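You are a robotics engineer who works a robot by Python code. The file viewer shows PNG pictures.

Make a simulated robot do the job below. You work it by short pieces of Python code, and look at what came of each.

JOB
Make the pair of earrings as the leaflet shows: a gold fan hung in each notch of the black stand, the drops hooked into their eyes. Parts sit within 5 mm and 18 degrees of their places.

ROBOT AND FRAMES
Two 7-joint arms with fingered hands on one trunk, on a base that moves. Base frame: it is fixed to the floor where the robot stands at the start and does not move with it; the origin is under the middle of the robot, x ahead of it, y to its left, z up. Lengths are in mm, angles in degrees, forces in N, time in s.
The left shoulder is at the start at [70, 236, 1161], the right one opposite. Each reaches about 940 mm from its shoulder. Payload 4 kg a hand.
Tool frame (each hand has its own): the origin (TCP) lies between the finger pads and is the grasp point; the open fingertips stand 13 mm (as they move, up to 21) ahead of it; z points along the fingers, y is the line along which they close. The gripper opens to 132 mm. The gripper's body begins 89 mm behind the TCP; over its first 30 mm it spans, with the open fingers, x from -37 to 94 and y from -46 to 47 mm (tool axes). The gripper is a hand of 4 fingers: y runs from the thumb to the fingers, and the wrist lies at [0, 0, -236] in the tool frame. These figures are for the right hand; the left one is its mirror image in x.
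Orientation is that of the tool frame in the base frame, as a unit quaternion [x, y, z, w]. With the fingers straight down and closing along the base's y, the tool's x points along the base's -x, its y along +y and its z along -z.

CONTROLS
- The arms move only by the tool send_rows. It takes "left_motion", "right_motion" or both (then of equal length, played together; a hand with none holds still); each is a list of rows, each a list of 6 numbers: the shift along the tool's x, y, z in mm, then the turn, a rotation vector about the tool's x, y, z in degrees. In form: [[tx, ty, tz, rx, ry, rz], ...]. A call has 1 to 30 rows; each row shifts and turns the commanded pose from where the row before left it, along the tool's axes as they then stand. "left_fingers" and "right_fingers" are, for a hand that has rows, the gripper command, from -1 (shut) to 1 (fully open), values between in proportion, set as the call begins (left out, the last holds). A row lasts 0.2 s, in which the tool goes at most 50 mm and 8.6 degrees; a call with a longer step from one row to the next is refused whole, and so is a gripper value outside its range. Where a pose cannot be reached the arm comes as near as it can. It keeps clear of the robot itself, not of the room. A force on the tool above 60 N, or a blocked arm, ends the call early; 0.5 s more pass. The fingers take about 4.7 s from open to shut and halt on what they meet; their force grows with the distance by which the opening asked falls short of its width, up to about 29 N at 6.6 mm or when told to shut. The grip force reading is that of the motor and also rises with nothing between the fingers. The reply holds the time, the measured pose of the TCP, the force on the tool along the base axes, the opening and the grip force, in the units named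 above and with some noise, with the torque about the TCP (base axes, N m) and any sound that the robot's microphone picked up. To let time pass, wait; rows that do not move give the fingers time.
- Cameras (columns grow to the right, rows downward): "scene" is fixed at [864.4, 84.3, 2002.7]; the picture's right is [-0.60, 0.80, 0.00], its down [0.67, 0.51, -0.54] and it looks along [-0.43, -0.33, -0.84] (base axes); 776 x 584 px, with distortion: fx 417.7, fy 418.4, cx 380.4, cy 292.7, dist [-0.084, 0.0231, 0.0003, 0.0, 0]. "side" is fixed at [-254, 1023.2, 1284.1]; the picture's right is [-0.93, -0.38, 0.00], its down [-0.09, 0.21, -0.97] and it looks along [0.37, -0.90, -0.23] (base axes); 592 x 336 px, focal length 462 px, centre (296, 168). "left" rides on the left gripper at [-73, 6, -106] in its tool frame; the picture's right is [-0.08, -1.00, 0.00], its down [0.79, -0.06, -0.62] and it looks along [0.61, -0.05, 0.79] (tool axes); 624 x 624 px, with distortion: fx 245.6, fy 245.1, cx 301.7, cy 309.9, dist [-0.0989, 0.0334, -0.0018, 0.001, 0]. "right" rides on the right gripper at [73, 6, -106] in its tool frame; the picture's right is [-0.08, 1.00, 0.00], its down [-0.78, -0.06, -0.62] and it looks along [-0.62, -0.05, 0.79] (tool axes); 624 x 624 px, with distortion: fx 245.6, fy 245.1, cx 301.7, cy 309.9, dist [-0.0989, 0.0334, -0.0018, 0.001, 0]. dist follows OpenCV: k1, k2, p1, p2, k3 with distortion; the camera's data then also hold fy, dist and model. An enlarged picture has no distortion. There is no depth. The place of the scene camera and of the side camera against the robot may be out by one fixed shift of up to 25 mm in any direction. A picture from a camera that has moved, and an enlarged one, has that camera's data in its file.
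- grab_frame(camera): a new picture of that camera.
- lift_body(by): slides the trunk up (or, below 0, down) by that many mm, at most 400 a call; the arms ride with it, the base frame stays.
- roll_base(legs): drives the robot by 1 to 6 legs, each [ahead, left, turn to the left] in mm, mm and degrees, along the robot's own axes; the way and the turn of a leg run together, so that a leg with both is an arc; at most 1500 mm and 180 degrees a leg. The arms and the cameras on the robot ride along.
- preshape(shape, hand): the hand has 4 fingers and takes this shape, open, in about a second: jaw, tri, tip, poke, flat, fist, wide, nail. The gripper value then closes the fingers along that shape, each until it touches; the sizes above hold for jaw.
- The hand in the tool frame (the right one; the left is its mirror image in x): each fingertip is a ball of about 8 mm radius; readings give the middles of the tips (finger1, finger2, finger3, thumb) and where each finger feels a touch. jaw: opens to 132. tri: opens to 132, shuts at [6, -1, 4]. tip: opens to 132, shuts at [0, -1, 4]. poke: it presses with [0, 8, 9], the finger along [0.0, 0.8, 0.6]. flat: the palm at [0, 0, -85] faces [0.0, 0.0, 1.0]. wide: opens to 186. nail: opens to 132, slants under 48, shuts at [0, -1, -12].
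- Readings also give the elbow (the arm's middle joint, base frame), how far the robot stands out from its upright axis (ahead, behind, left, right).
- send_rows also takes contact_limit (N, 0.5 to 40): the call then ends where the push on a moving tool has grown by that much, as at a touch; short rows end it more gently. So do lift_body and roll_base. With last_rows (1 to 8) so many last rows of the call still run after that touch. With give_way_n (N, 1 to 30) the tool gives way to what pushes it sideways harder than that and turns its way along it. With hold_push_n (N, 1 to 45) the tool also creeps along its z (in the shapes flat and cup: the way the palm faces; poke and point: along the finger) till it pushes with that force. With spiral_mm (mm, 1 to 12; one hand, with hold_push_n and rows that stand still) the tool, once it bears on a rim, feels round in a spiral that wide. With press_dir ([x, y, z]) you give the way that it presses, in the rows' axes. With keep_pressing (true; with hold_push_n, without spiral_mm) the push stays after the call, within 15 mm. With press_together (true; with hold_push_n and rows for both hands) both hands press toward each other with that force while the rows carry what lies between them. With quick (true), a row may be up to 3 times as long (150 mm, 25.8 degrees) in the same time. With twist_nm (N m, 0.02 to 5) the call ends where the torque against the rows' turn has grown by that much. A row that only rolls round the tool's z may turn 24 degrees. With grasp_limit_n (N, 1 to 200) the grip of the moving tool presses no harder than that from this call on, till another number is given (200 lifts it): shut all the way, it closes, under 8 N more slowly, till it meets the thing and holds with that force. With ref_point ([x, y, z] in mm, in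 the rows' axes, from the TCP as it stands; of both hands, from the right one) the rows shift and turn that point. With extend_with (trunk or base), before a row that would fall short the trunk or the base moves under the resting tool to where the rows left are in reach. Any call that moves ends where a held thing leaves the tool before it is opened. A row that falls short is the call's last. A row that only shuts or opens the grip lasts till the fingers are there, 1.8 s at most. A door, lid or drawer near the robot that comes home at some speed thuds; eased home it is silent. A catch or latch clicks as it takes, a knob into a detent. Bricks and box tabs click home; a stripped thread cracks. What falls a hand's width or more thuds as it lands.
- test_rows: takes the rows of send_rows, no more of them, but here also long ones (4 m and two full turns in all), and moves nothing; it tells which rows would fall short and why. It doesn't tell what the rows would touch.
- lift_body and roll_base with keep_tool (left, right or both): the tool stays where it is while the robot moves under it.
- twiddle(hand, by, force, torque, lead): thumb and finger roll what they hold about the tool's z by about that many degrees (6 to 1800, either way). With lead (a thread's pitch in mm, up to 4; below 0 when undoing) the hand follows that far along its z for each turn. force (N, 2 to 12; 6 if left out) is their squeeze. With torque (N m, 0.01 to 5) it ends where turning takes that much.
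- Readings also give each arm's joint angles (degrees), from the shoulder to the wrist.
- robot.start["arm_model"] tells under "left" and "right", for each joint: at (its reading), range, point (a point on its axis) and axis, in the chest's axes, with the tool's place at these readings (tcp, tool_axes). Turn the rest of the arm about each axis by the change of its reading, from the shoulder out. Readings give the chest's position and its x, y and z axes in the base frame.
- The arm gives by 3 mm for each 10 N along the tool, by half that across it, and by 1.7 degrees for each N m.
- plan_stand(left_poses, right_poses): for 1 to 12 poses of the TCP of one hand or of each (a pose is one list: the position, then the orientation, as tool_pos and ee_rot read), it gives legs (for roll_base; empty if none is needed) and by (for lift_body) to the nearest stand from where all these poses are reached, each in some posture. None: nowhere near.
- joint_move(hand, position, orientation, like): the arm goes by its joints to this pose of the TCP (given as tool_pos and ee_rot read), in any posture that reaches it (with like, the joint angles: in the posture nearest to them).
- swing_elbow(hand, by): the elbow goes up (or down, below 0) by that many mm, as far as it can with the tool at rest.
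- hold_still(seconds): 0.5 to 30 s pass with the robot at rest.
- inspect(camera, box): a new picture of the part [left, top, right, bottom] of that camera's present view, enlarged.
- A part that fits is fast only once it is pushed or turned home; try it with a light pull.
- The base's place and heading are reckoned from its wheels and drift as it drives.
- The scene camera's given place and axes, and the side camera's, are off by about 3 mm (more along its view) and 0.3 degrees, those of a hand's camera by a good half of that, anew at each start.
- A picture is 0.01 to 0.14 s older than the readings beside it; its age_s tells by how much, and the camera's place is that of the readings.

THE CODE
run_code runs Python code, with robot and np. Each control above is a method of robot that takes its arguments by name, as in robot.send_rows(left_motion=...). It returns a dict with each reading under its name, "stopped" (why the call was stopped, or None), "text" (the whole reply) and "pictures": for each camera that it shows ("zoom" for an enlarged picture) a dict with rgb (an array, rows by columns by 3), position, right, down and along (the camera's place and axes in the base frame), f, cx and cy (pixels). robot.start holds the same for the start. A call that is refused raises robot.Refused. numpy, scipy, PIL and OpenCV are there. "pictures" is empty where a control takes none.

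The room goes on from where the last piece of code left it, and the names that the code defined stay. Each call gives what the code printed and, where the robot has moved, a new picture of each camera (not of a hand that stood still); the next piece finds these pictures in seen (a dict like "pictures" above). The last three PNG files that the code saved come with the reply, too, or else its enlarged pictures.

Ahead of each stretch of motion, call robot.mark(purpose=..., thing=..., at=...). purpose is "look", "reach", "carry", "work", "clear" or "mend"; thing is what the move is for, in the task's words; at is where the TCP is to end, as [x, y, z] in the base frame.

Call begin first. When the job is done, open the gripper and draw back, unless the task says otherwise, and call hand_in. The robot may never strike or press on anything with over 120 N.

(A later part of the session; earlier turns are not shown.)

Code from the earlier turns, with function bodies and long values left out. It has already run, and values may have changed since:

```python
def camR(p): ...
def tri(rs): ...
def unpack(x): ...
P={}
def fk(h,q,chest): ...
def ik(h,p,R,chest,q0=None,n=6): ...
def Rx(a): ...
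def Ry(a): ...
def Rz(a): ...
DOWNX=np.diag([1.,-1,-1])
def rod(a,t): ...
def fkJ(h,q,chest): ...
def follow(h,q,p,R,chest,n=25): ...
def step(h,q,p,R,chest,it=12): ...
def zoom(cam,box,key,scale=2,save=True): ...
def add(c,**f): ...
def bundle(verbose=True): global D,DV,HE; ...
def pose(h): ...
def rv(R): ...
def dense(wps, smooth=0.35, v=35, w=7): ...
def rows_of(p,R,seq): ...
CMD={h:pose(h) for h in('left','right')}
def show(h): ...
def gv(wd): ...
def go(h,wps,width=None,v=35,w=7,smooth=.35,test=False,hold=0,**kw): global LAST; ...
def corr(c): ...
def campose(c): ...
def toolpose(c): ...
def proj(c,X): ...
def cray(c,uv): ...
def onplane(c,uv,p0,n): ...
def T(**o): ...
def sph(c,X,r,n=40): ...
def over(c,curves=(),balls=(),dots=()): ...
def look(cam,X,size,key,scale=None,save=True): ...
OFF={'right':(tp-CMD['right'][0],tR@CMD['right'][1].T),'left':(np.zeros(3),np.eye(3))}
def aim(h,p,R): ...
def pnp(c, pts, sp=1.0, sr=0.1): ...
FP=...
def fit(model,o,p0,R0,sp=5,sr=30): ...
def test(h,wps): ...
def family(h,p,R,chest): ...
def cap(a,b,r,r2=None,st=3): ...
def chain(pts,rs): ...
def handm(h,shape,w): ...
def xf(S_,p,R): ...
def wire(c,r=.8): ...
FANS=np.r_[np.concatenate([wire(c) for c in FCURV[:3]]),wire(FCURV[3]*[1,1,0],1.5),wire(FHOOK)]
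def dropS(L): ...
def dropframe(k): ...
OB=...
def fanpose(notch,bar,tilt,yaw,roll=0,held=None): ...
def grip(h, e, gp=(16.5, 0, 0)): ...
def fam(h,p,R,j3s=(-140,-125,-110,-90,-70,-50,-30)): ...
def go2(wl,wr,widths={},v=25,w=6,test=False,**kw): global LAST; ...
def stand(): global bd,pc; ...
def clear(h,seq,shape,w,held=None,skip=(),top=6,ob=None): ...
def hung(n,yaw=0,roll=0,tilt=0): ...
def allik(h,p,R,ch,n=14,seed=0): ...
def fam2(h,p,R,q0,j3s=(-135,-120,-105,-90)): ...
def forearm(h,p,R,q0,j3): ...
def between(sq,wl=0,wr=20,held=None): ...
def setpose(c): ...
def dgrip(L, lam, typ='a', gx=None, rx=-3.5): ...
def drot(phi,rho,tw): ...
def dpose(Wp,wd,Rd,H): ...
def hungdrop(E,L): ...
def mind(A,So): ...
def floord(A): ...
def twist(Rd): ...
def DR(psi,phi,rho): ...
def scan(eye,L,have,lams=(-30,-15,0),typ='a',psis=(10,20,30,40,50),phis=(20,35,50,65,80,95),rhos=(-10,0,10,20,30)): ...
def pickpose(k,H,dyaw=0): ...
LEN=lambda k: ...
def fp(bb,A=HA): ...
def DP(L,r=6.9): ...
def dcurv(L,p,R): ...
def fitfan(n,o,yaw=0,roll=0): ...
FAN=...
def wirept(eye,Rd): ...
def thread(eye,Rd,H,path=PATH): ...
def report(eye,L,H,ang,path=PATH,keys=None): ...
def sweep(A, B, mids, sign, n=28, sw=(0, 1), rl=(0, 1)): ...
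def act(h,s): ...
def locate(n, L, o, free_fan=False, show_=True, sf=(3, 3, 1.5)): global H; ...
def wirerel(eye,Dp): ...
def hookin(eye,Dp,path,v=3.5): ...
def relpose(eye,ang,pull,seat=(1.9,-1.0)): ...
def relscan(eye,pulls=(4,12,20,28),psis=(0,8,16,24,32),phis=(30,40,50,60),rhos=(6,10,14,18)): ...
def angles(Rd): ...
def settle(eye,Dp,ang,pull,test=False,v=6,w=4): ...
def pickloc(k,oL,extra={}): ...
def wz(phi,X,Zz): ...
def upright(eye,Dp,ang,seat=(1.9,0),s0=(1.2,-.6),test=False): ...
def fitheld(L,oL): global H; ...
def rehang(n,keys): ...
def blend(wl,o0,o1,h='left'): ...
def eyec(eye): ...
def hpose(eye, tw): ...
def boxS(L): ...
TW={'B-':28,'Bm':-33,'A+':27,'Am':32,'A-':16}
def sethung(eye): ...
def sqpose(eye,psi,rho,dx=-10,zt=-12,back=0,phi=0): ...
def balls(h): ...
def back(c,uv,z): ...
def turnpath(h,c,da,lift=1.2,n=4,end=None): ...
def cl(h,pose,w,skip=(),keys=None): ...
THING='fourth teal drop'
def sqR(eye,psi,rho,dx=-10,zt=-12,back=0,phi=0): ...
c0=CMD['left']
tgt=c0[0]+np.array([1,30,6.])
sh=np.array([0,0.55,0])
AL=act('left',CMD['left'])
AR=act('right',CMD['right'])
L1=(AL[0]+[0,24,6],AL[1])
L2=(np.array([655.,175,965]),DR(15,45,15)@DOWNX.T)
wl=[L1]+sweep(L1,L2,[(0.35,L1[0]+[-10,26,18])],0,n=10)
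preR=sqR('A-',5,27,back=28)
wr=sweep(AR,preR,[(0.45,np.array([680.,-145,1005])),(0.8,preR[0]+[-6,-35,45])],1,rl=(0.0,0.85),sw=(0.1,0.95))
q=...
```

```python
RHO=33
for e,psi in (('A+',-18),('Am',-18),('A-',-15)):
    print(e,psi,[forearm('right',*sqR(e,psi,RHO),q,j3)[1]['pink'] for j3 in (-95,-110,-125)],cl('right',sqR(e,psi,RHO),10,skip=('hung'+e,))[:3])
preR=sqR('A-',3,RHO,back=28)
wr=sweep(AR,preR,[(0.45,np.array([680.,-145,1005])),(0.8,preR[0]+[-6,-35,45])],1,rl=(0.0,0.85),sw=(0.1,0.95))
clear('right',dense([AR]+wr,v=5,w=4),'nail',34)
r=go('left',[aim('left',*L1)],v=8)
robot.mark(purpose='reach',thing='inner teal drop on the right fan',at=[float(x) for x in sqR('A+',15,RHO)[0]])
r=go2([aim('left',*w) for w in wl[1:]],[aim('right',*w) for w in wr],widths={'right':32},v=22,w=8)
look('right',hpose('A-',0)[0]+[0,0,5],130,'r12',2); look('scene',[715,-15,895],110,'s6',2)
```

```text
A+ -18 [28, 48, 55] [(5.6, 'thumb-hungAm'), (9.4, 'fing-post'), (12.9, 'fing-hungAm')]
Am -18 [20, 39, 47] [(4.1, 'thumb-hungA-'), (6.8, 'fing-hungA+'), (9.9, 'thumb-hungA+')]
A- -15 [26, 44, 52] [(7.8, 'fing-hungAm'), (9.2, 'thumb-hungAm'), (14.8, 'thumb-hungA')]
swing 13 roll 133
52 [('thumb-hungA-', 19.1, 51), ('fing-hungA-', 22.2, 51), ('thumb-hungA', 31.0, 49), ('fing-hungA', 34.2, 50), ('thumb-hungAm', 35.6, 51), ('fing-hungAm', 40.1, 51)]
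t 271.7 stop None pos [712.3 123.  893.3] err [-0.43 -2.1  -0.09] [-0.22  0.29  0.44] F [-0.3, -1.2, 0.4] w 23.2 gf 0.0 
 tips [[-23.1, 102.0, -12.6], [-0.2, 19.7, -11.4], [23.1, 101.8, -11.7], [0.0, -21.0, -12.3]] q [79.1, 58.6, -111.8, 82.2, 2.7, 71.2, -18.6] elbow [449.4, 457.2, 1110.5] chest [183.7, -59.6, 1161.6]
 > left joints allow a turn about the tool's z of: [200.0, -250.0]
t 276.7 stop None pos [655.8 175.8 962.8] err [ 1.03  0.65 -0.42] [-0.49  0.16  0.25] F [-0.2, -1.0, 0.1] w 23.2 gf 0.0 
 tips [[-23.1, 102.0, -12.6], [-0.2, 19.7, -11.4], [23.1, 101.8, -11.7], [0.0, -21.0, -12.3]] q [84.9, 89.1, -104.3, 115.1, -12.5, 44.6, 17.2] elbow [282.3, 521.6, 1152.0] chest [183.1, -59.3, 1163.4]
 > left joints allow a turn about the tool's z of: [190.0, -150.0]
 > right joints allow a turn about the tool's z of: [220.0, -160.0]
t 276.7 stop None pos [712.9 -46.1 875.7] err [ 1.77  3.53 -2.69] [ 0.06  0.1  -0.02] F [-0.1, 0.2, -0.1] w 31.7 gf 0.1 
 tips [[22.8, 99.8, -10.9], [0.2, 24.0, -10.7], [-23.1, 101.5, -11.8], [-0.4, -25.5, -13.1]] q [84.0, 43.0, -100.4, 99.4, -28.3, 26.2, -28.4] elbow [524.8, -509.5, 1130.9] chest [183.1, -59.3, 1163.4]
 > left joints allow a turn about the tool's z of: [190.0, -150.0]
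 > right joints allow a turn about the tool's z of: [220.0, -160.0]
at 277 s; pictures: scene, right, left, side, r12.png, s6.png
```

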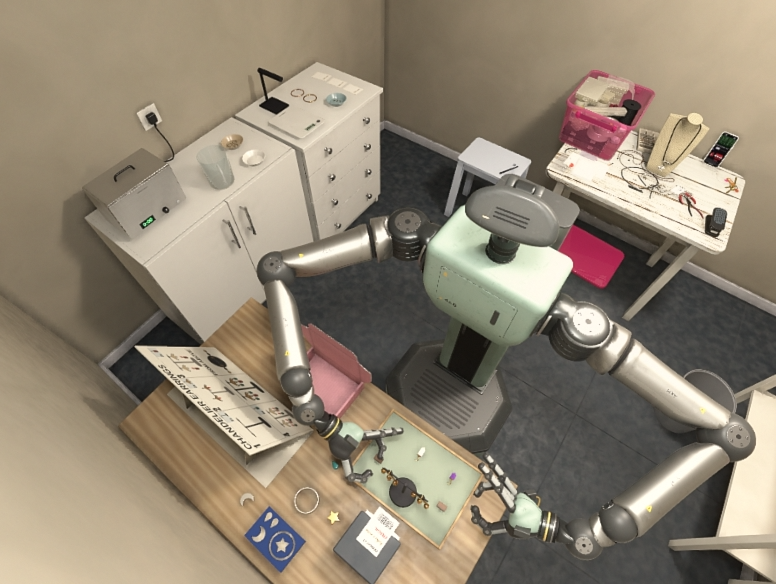

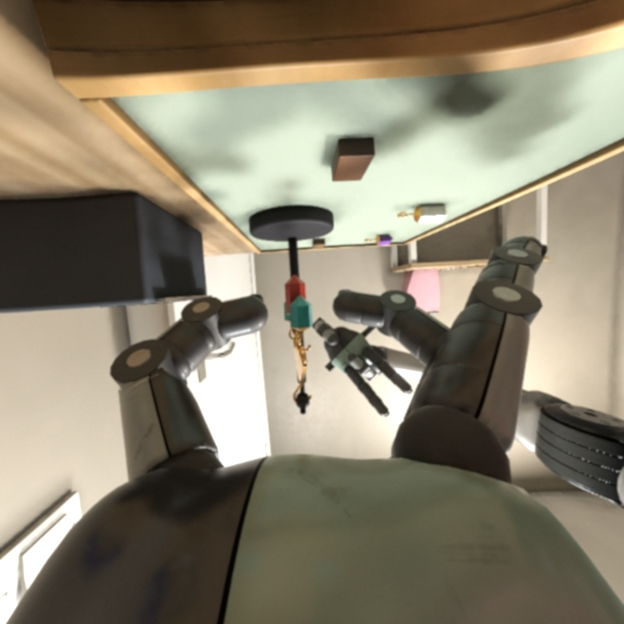

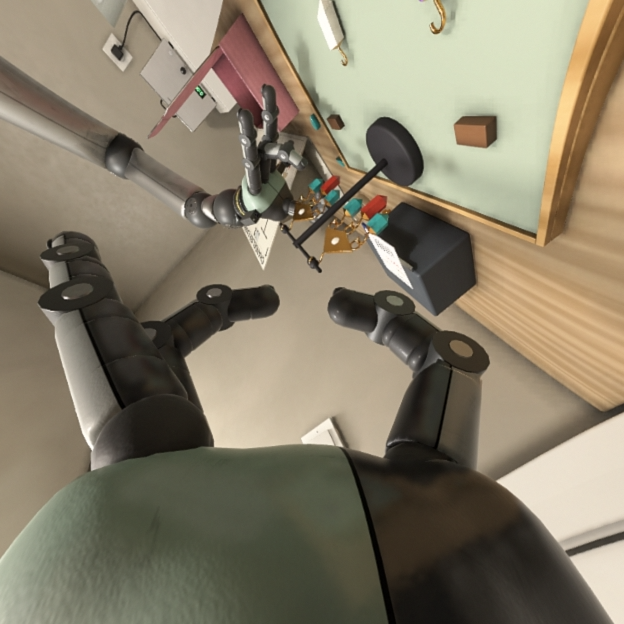

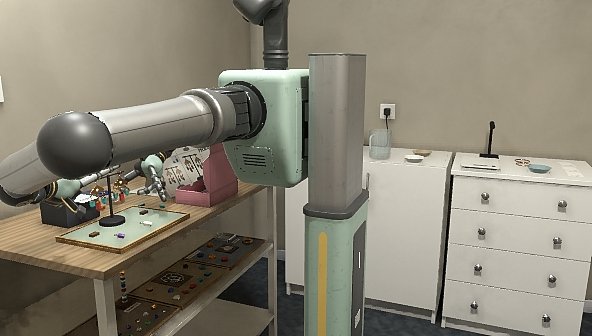

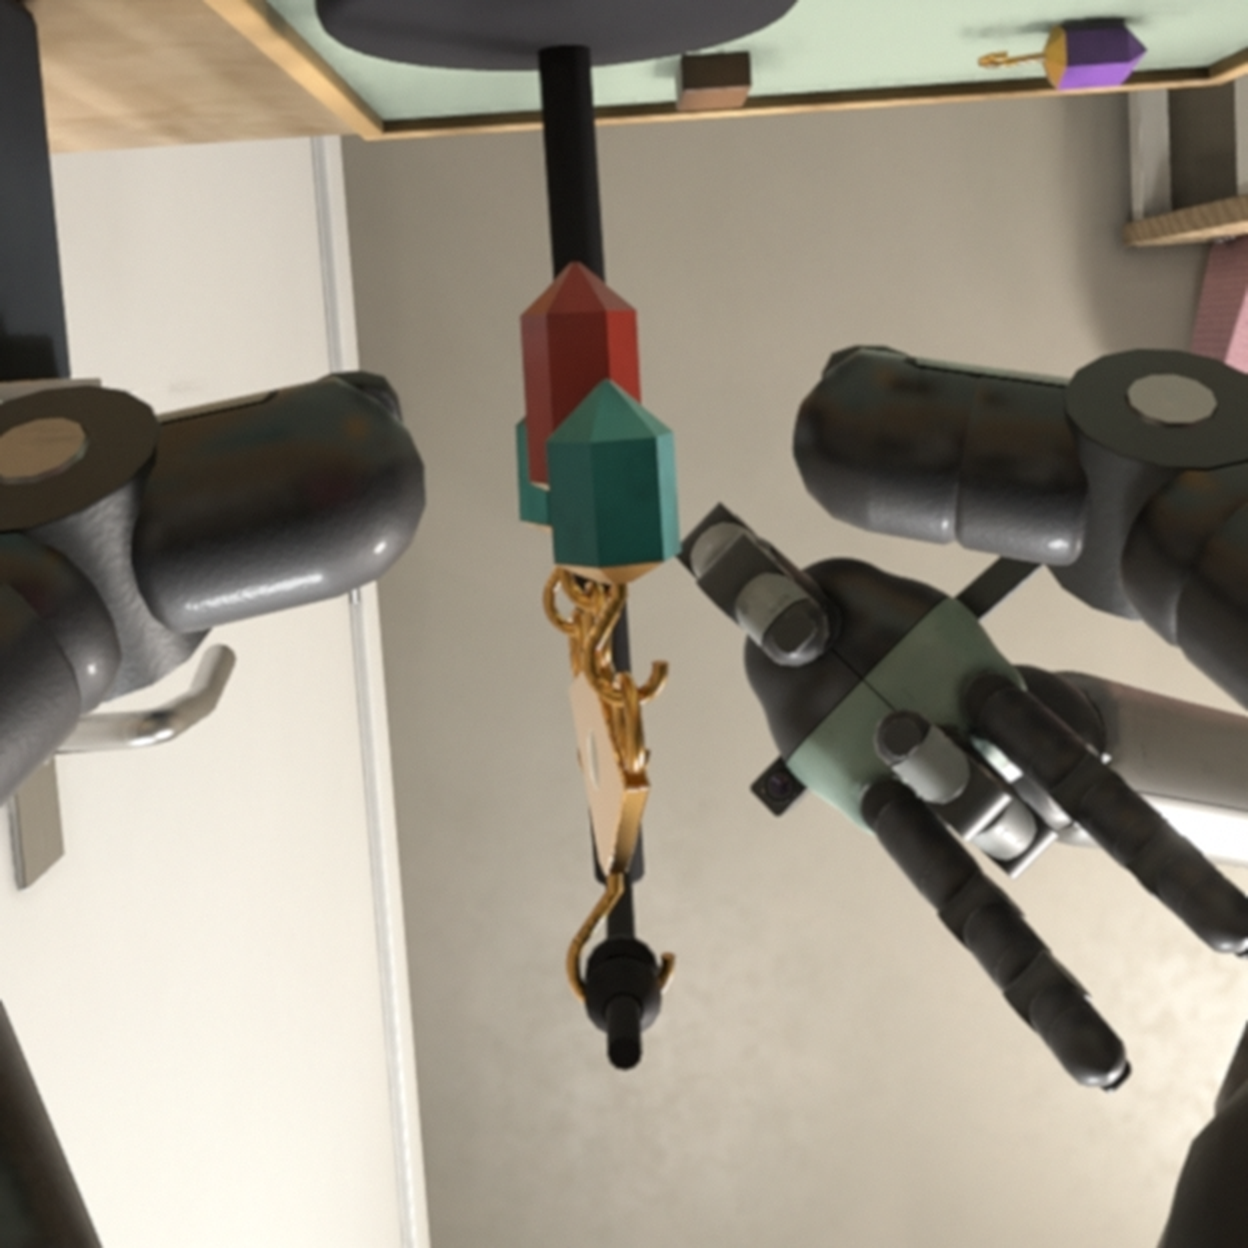

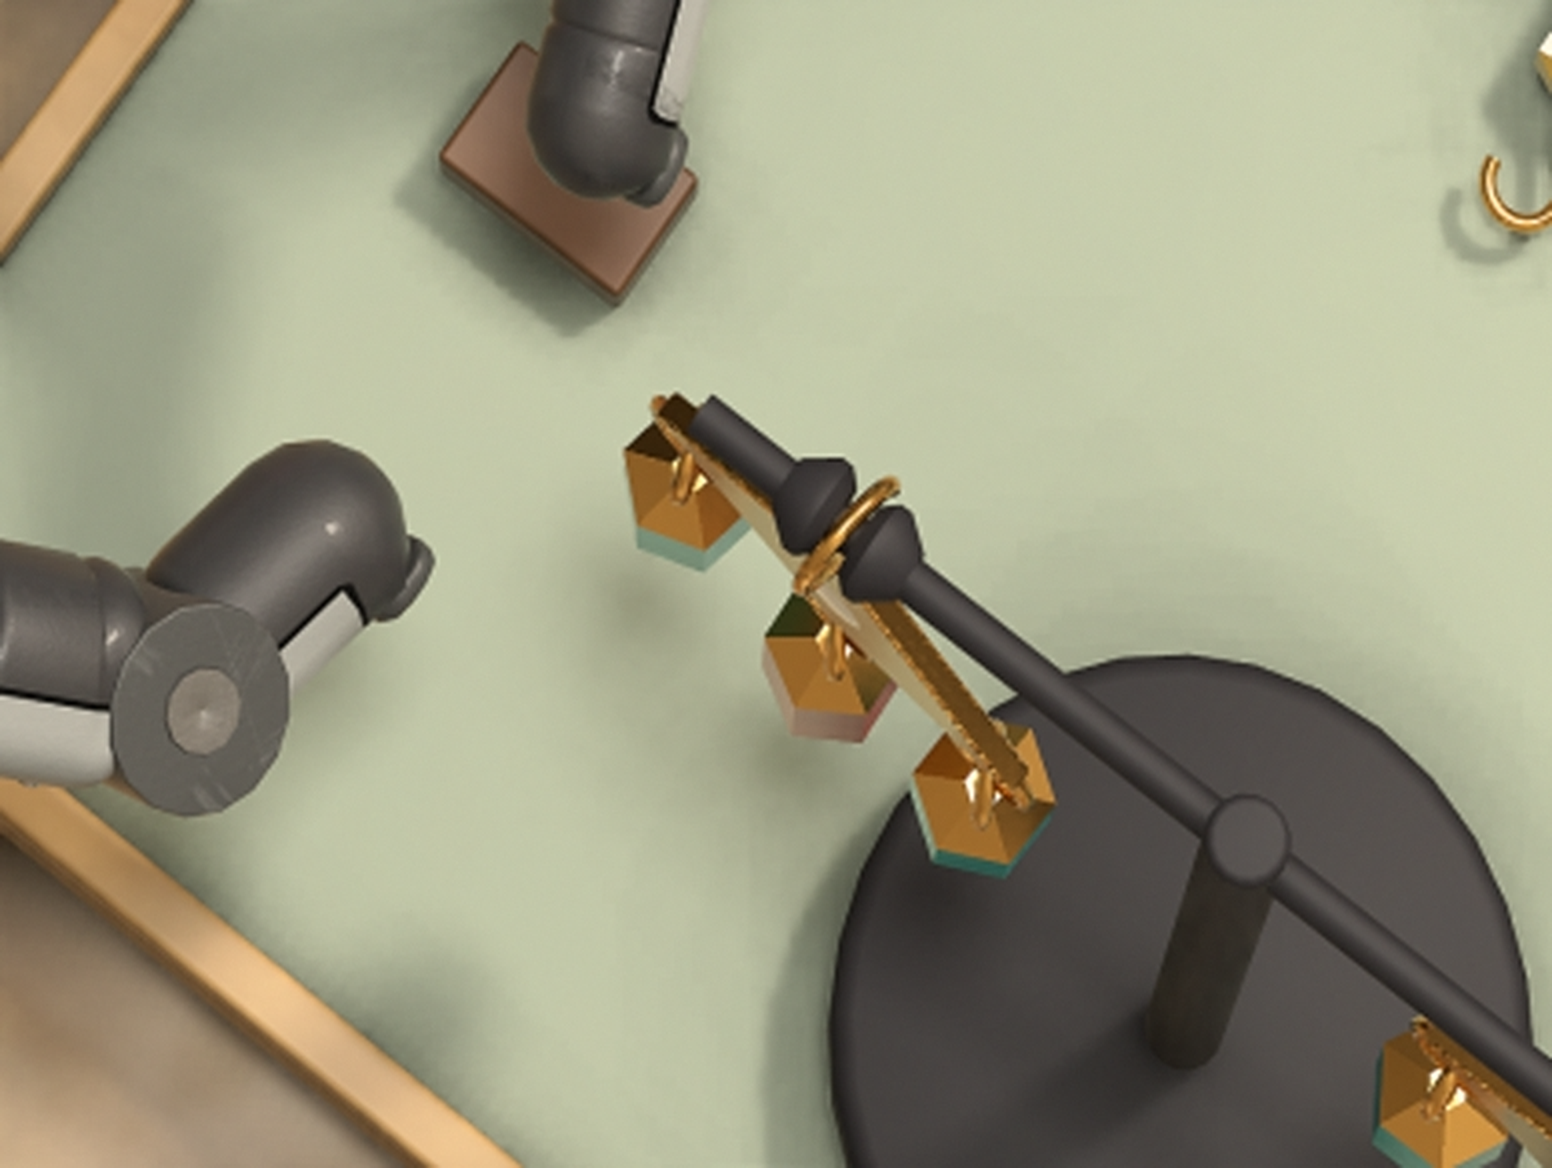

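```python
bf,bt=balls('right'); print(bf,bt, back('s6',(604,122),bf[2]),back('s6',(316,530),bt[2]))
fp=lambda n,k: FAN[n][0]+FAN[n][1]@np.array(FP[k])
P['_rt']=hpose('Am',0)[0]+[0,0,-29]; P['_tt']=hpose('A-',0)[0]+[0,0,-22]; P['_fe']=fp('A','end'); P['_c0']=fp('A','c0'); P['_c0b']=fp('A','c0b')
Os=OFF['right']; pnp('r12',{'endA':(624,1051),'_rt':(575,261),'_tt':(608,379),'_fe':(669,958),'_c0':(648,782),'_c0b':(625,782)})
bf,bt=balls('right'); print(bf,bt)
for e,uv in (('A-',(687,480)),('Am',(833,649)),('A+',(985,790))): print(e,hpose(e,0)[0].round(1),back('s6',uv,hpose(e,0)[0][2]-3).round(1))
for psi in (14,18,22):
    ws=[sqR('A-',-2,RHO),sqR('Am',2,RHO,dx=-3),sqR('A+',psi,RHO)]
    clear('right',dense([act('right',CMD['right'])]+ws,v=2,w=2),'nail',31.7); print(cl('right',ws[-1],10,skip=('hungA+',))[:3])
```

```text
[686.58 -55.75 886.93] [736.09 -54.84 888.74] [689.33 -55.24 886.93] [737.36 -54.85 888.74]
pnp [-0.4  -2.07 -0.92 -0.11 -0.05 -0.05] res mm 0.7231697221962272
tool [712.56 -47.48 875.16] off [ 1.43  2.15 -3.23] [-0.21  0.01  0.01]
[689.14 -57.95 880.86] [738.65 -56.69 882.66]
A- [712.1 -27.4 897.8] [712.4 -27.6 894.8]
Am [715.1  -7.5 890.8] [715.3  -7.5 887.8]
A+ [718.2  12.3 897.8] [717.5  12.4 894.8]
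37 [('thumb-hungA+', 4.7, 32), ('thumb-hungAm', 5.3, 23), ('thumb-hungA-', 7.0, 14), ('fing-hungAm', 8.1, 29), ('fing-hungA-', 9.0, 17), ('fing-hungA+', 10.1, 36)]
[(5.7, 'fing-hungAm'), (10.3, 'thumb-hungAm'), (13.5, 'splay-bar')]
36 [('thumb-hungA+', 4.4, 31), ('thumb-hungAm', 5.3, 23), ('thumb-hungA-', 7.0, 13), ('fing-hungAm', 7.8, 30), ('fing-hungA-', 9.0, 17), ('fing-hungA+', 10.6, 35)]
[(4.2, 'fing-hungAm'), (10.7, 'thumb-hungAm'), (12.0, 'fing-hungA')]
37 [('thumb-hungA+', 4.2, 31), ('thumb-hungAm', 5.3, 23), ('thumb-hungA-', 7.0, 14), ('fing-hungAm', 7.2, 32), ('fing-hungA-', 9.0, 17), ('fing-hungA+', 10.9, 36)]
[(2.8, 'fing-hungAm'), (10.0, 'fing-hungA-'), (10.2, 'fing-hungA')]
at 277 s; pictures: none, as the robot has not moved
```

```python
OFF['right']=(np.array([0.8,3.0,-3.0]),OFF['right'][1])
ws=[sqR('A-',0,RHO),sqR('Am',5,RHO,dx=-3),sqR('A+',18,RHO)]
ws=[(ws[0][0]+[1,0,0],ws[0][1]),(ws[1][0]+[1.3,0,0],ws[1][1]),(ws[2][0]+[-0.5,0,0],ws[2][1])]
clear('right',dense([act('right',CMD['right'])]+ws,v=2,w=2),'nail',31.7)
r=go('right',[aim('right',*w) for w in ws],v=8,w=4)
look('right',hpose('A+',0)[0]+[0,0,0],120,'r12',2); look('scene',[715,0,895],100,'s6',2)
```

```text
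36 [('thumb-hungA+', 4.5, 31), ('thumb-hungAm', 6.3, 22), ('fing-hungAm', 7.0, 28), ('thumb-hungA-', 7.8, 12), ('fing-hungA-', 7.8, 18), ('fing-hungA+', 11.0, 35)]
t 279.3 stop None pos [712.3  21.8 883.6] err [-0.03  3.35 -0.67] [ 0.02  0.1  -0.18] F [-0.8, 0.3, 0.0] w 31.7 gf 0.0 
 tips [[22.8, 99.8, -10.9], [0.2, 24.0, -10.7], [-23.1, 101.5, -11.8], [-0.4, -25.5, -13.1]] q [87.4, 27.5, -103.3, 84.9, -31.2, 39.5, -34.1] elbow [572.6, -431.6, 1140.4] chest [183.1, -58.5, 1164.3]
 > right joints allow a turn about the tool's z of: [230.0, -170.0]
at 279 s; pictures: scene, right, side, r12.png, s6.png
```

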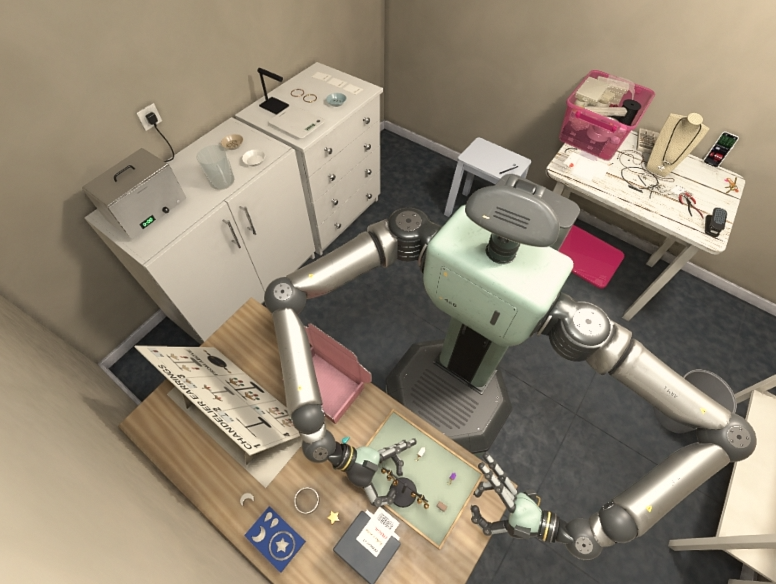

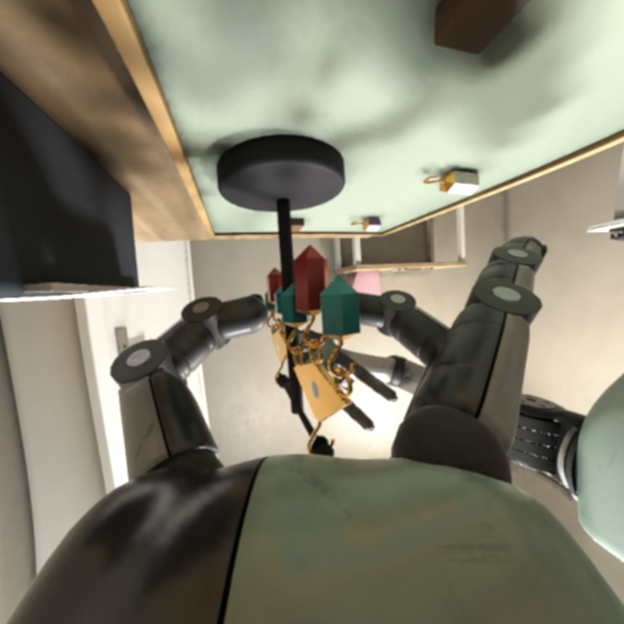

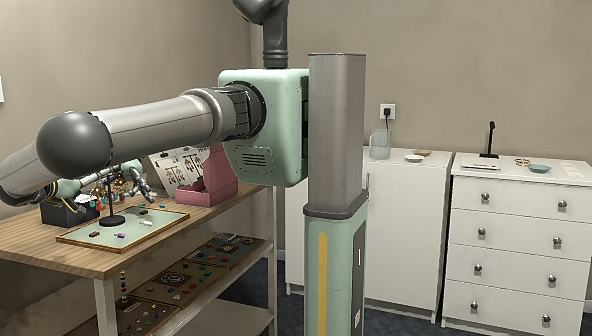

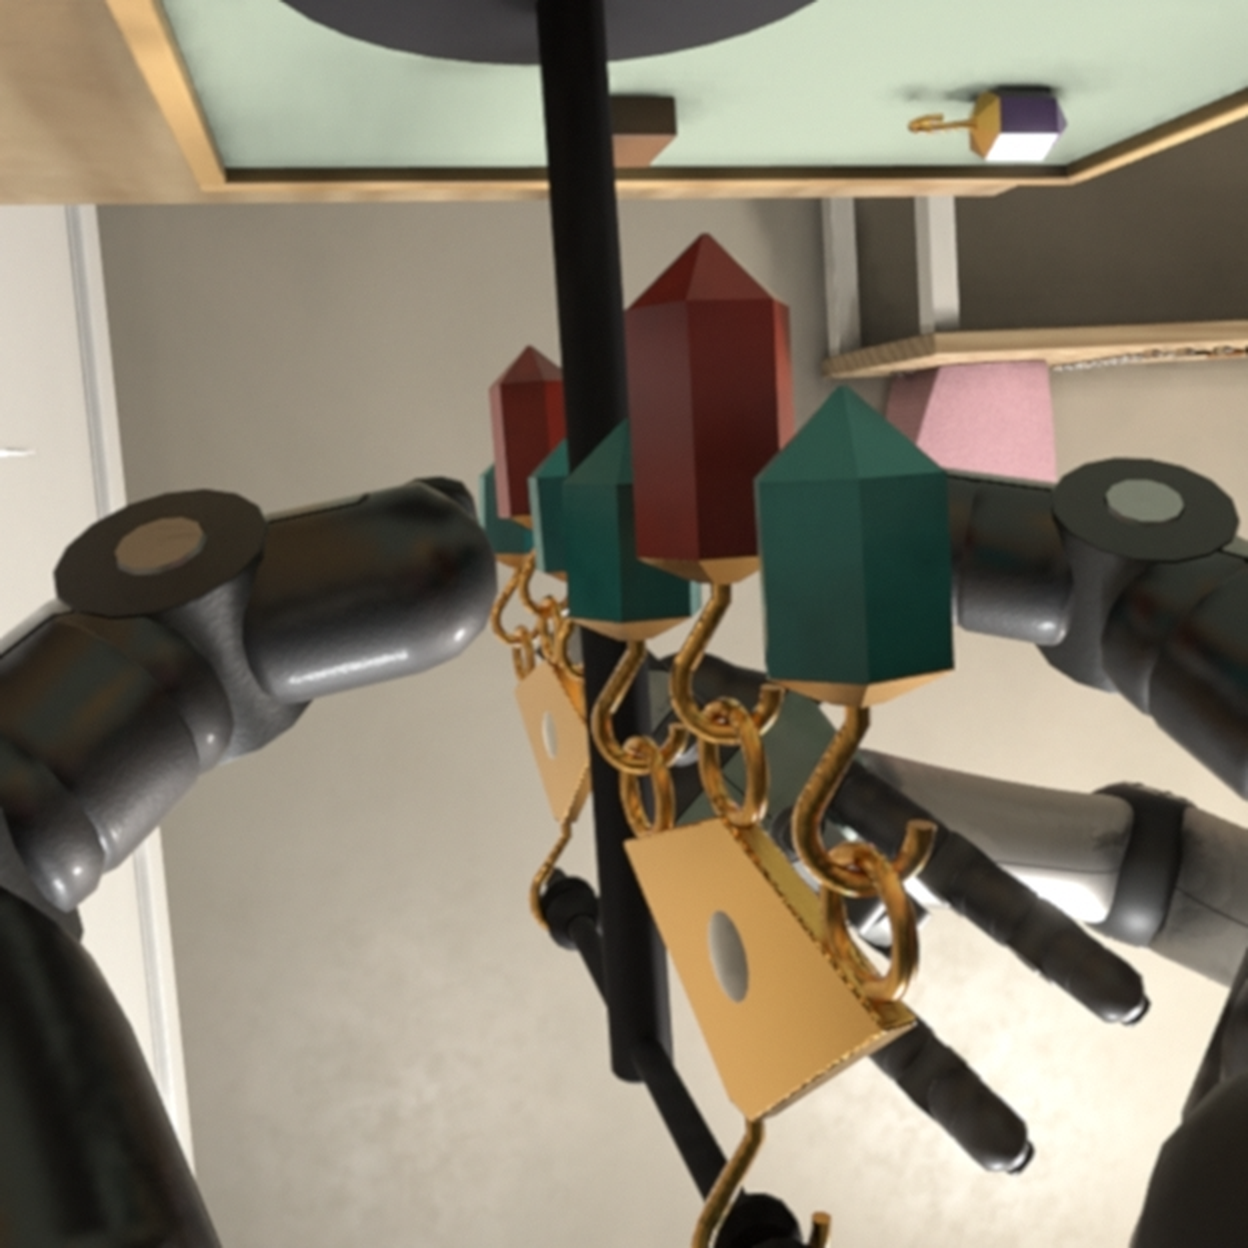

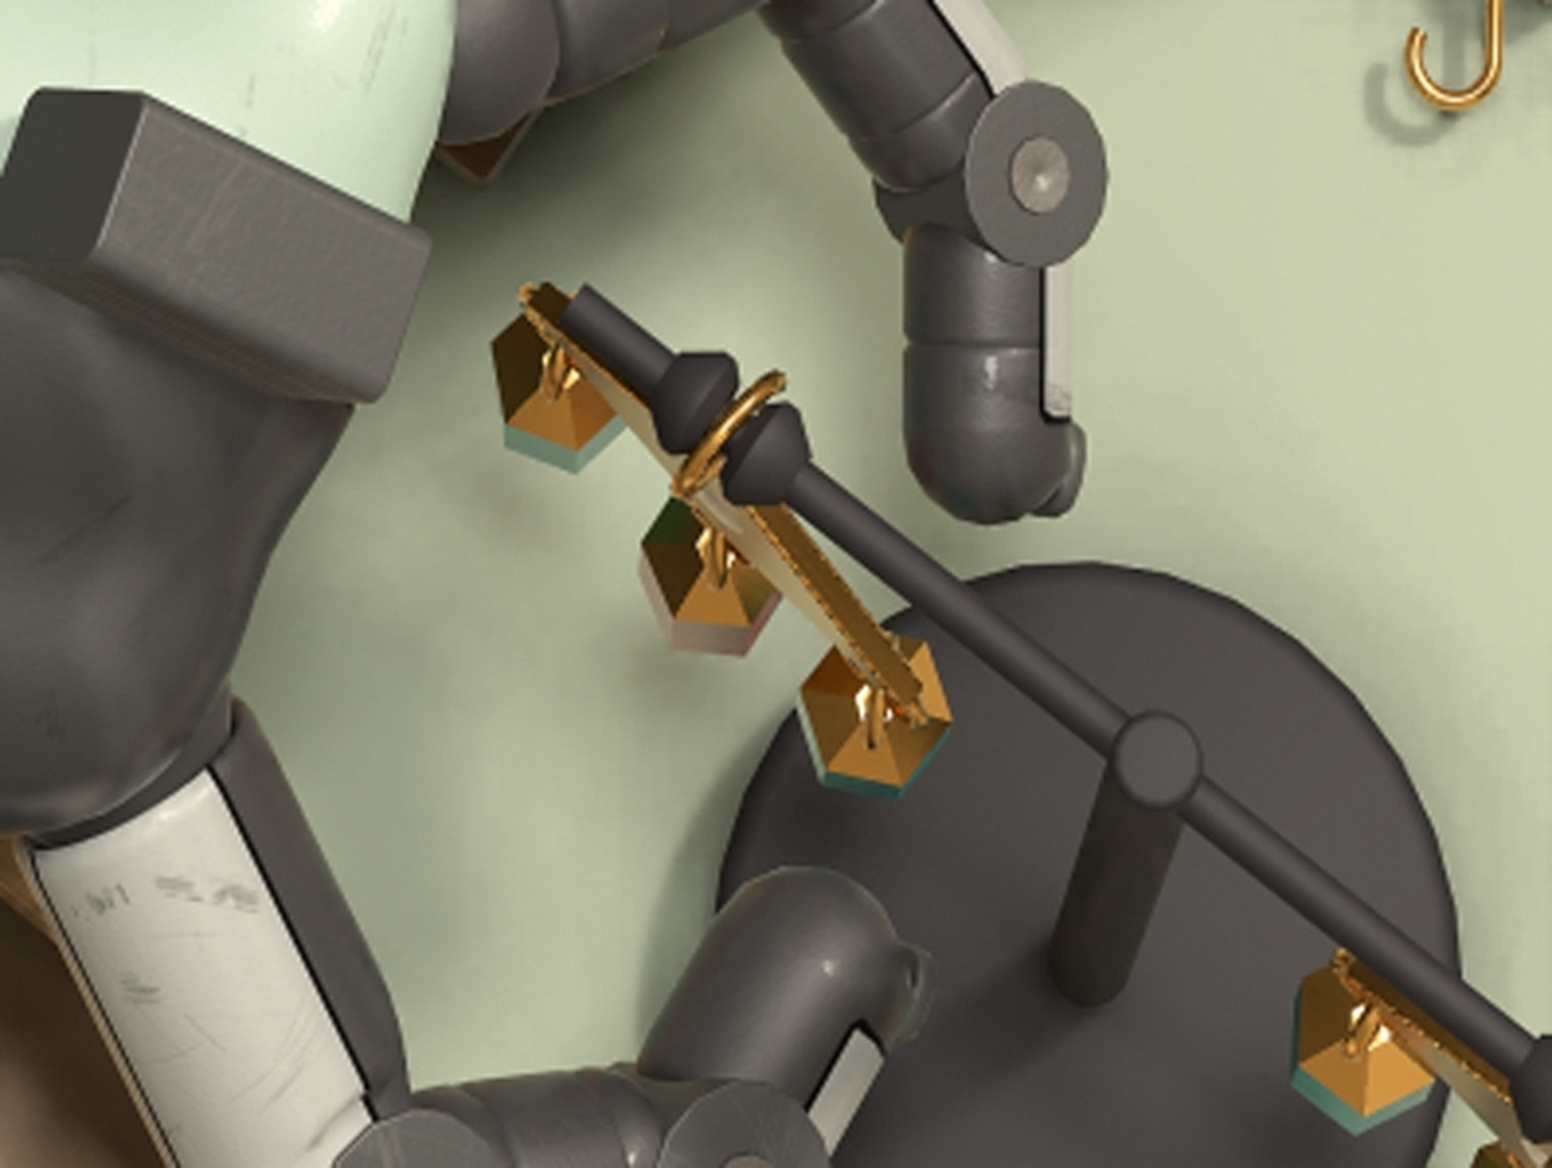

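```python
r=go('right',[CMD['right']],width=0,hold=4,grasp_limit_n=2)
look('right',hpose('A+',0)[0]+[0,0,0],120,'r12',2); look('scene',[715,0,895],100,'s6',2)
```

```text
t 281.6 stop None pos [712.2  21.7 883.7] err [-0.13  3.25 -0.57] [ 0.02  0.1  -0.18] F [0.6, -0.2, 0.5] w 8.1 gf 1.9 
 tips [[23.1, 95.5, -6.7], [-0.2, 10.2, -9.9], [-22.6, 96.0, -6.8], [0.3, -16.6, -11.6]] q [87.4, 27.5, -103.2, 85.0, -31.2, 39.4, -34.1] elbow [572.6, -431.6, 1140.4] chest [183.0, -58.6, 1164.3]
 > left_mean force: [0.09, 0.01, 0.06]
 > right_mean force: [-0.09, -0.02, 0.11]
 > right_touch: [-, [0.9, 3.7, -11.8], -, [-0.2, -8.2, -12.5]]
 > right joints allow a turn about the tool's z of: [230.0, -170.0]
at 282 s; pictures: scene, right, side, r12.png, s6.png
```

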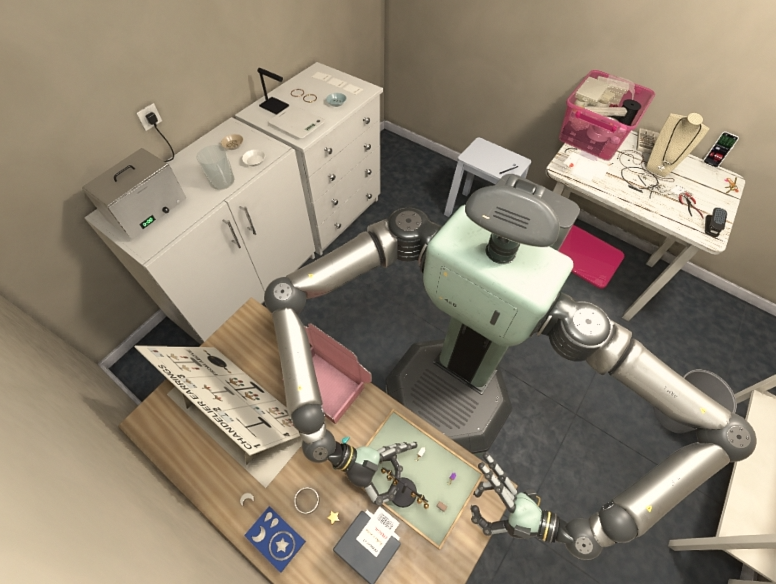

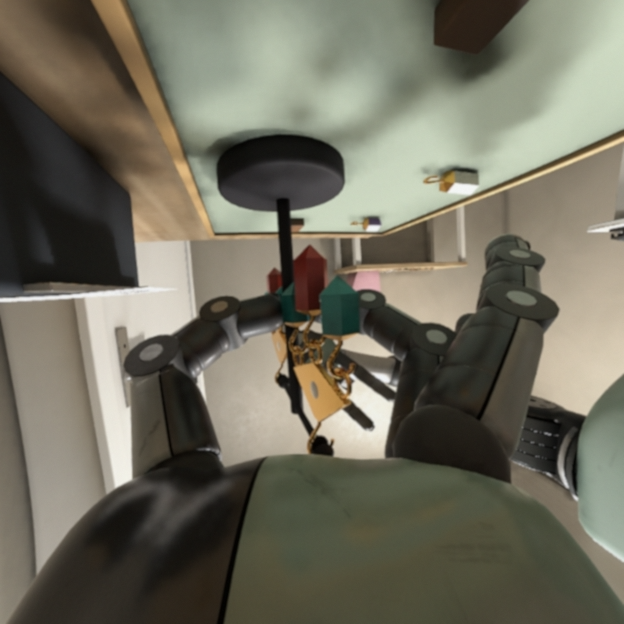

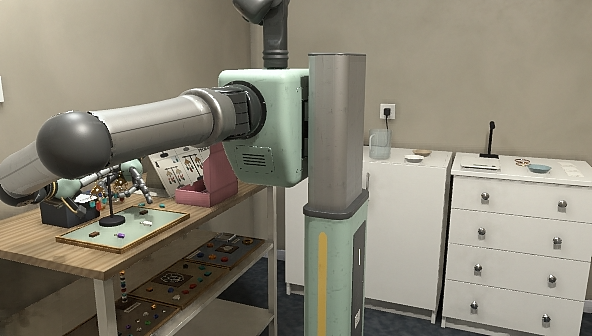

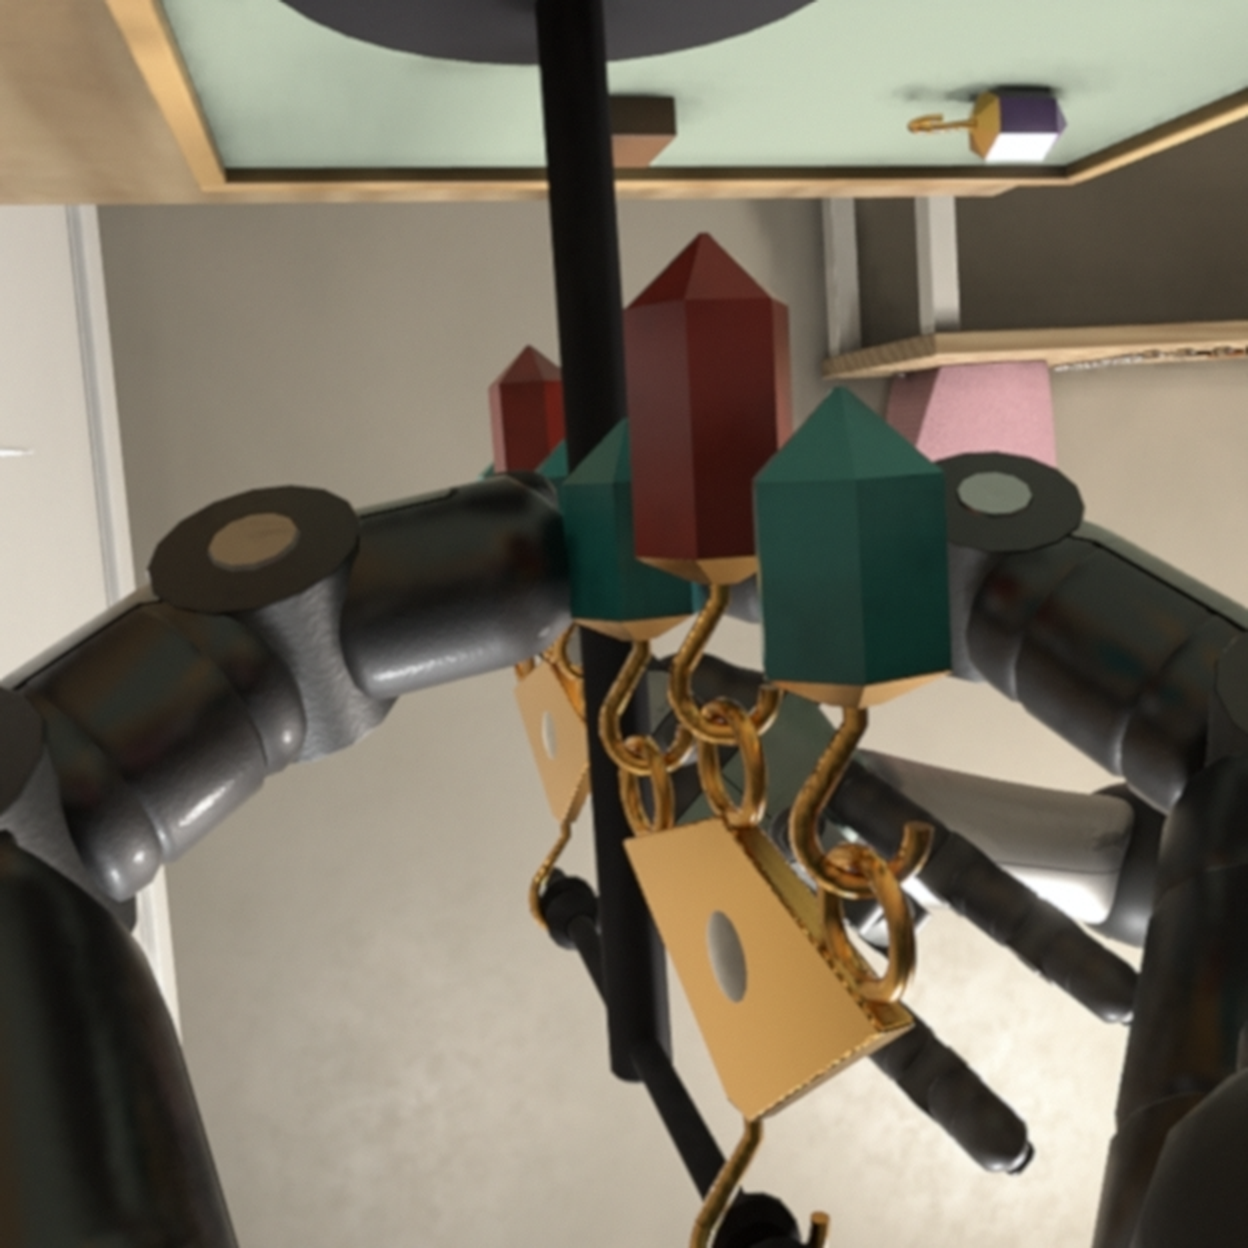

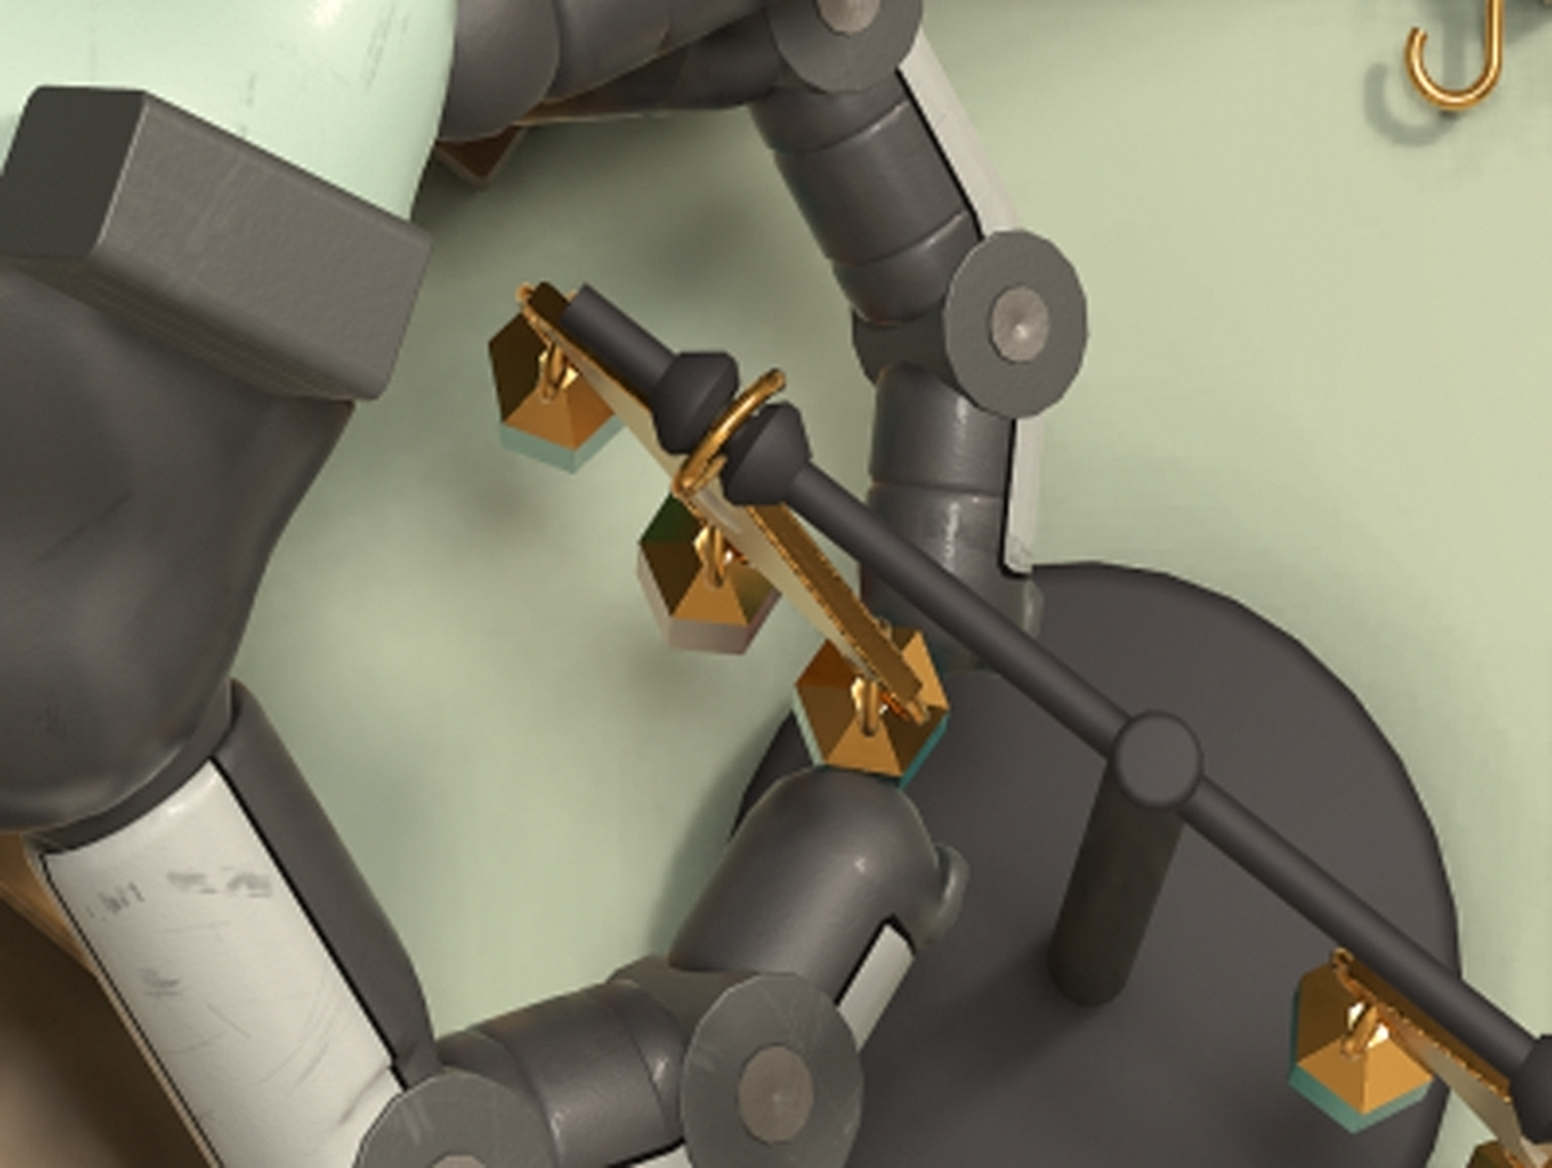

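```python
p0,R0=act('right',CMD['right']); cax=p0+R0@np.array([0.2,-2.2,-12.0])
tp=turnpath('right',cax,-33,lift=1.8)
clear('right',tp,'nail',10,skip=('hungA+',))
robot.mark(purpose='work',thing='inner teal drop on the right fan',at=[float(x) for x in tp[-1][0]])
r=go('right',[aim('right',*w) for w in tp],v=6,w=4)
look('right',hpose('A+',0)[0]+[0,0,0],120,'r12',2); look('scene',[715,0,895],100,'s6',2)
```

```text
4 [('thumb-hungAm', 5.9, 3), ('fing-hungAm', 7.6, 0), ('fing-post', 10.0, 3), ('palm-bar', 11.8, 2), ('thumb-hungA', 13.0, 0), ('thumb-post', 14.1, 0)]
t 283.9 stop None pos [718.1  23.7 885.5] err [ 0.02  3.85 -0.57] [ 0.08  0.23 -0.1 ] F [0.0, 0.3, 0.2] w 8.2 gf 2.2 
 tips [[23.1, 94.8, -7.6], [-0.3, 10.4, -10.7], [-23.4, 94.7, -5.4], [0.3, -16.6, -11.6]] q [80.5, 38.6, -96.9, 109.3, -23.2, -2.2, -11.8] elbow [539.5, -487.4, 1112.0] chest [183.4, -58.6, 1161.5]
 > right_touch: [-, [1.0, 4.2, -12.0], -, [0.2, -8.7, -12.2]]
 > right joints allow a turn about the tool's z of: [200.0, -180.0]
at 284 s; pictures: scene, right, side, r12.png, s6.png
```

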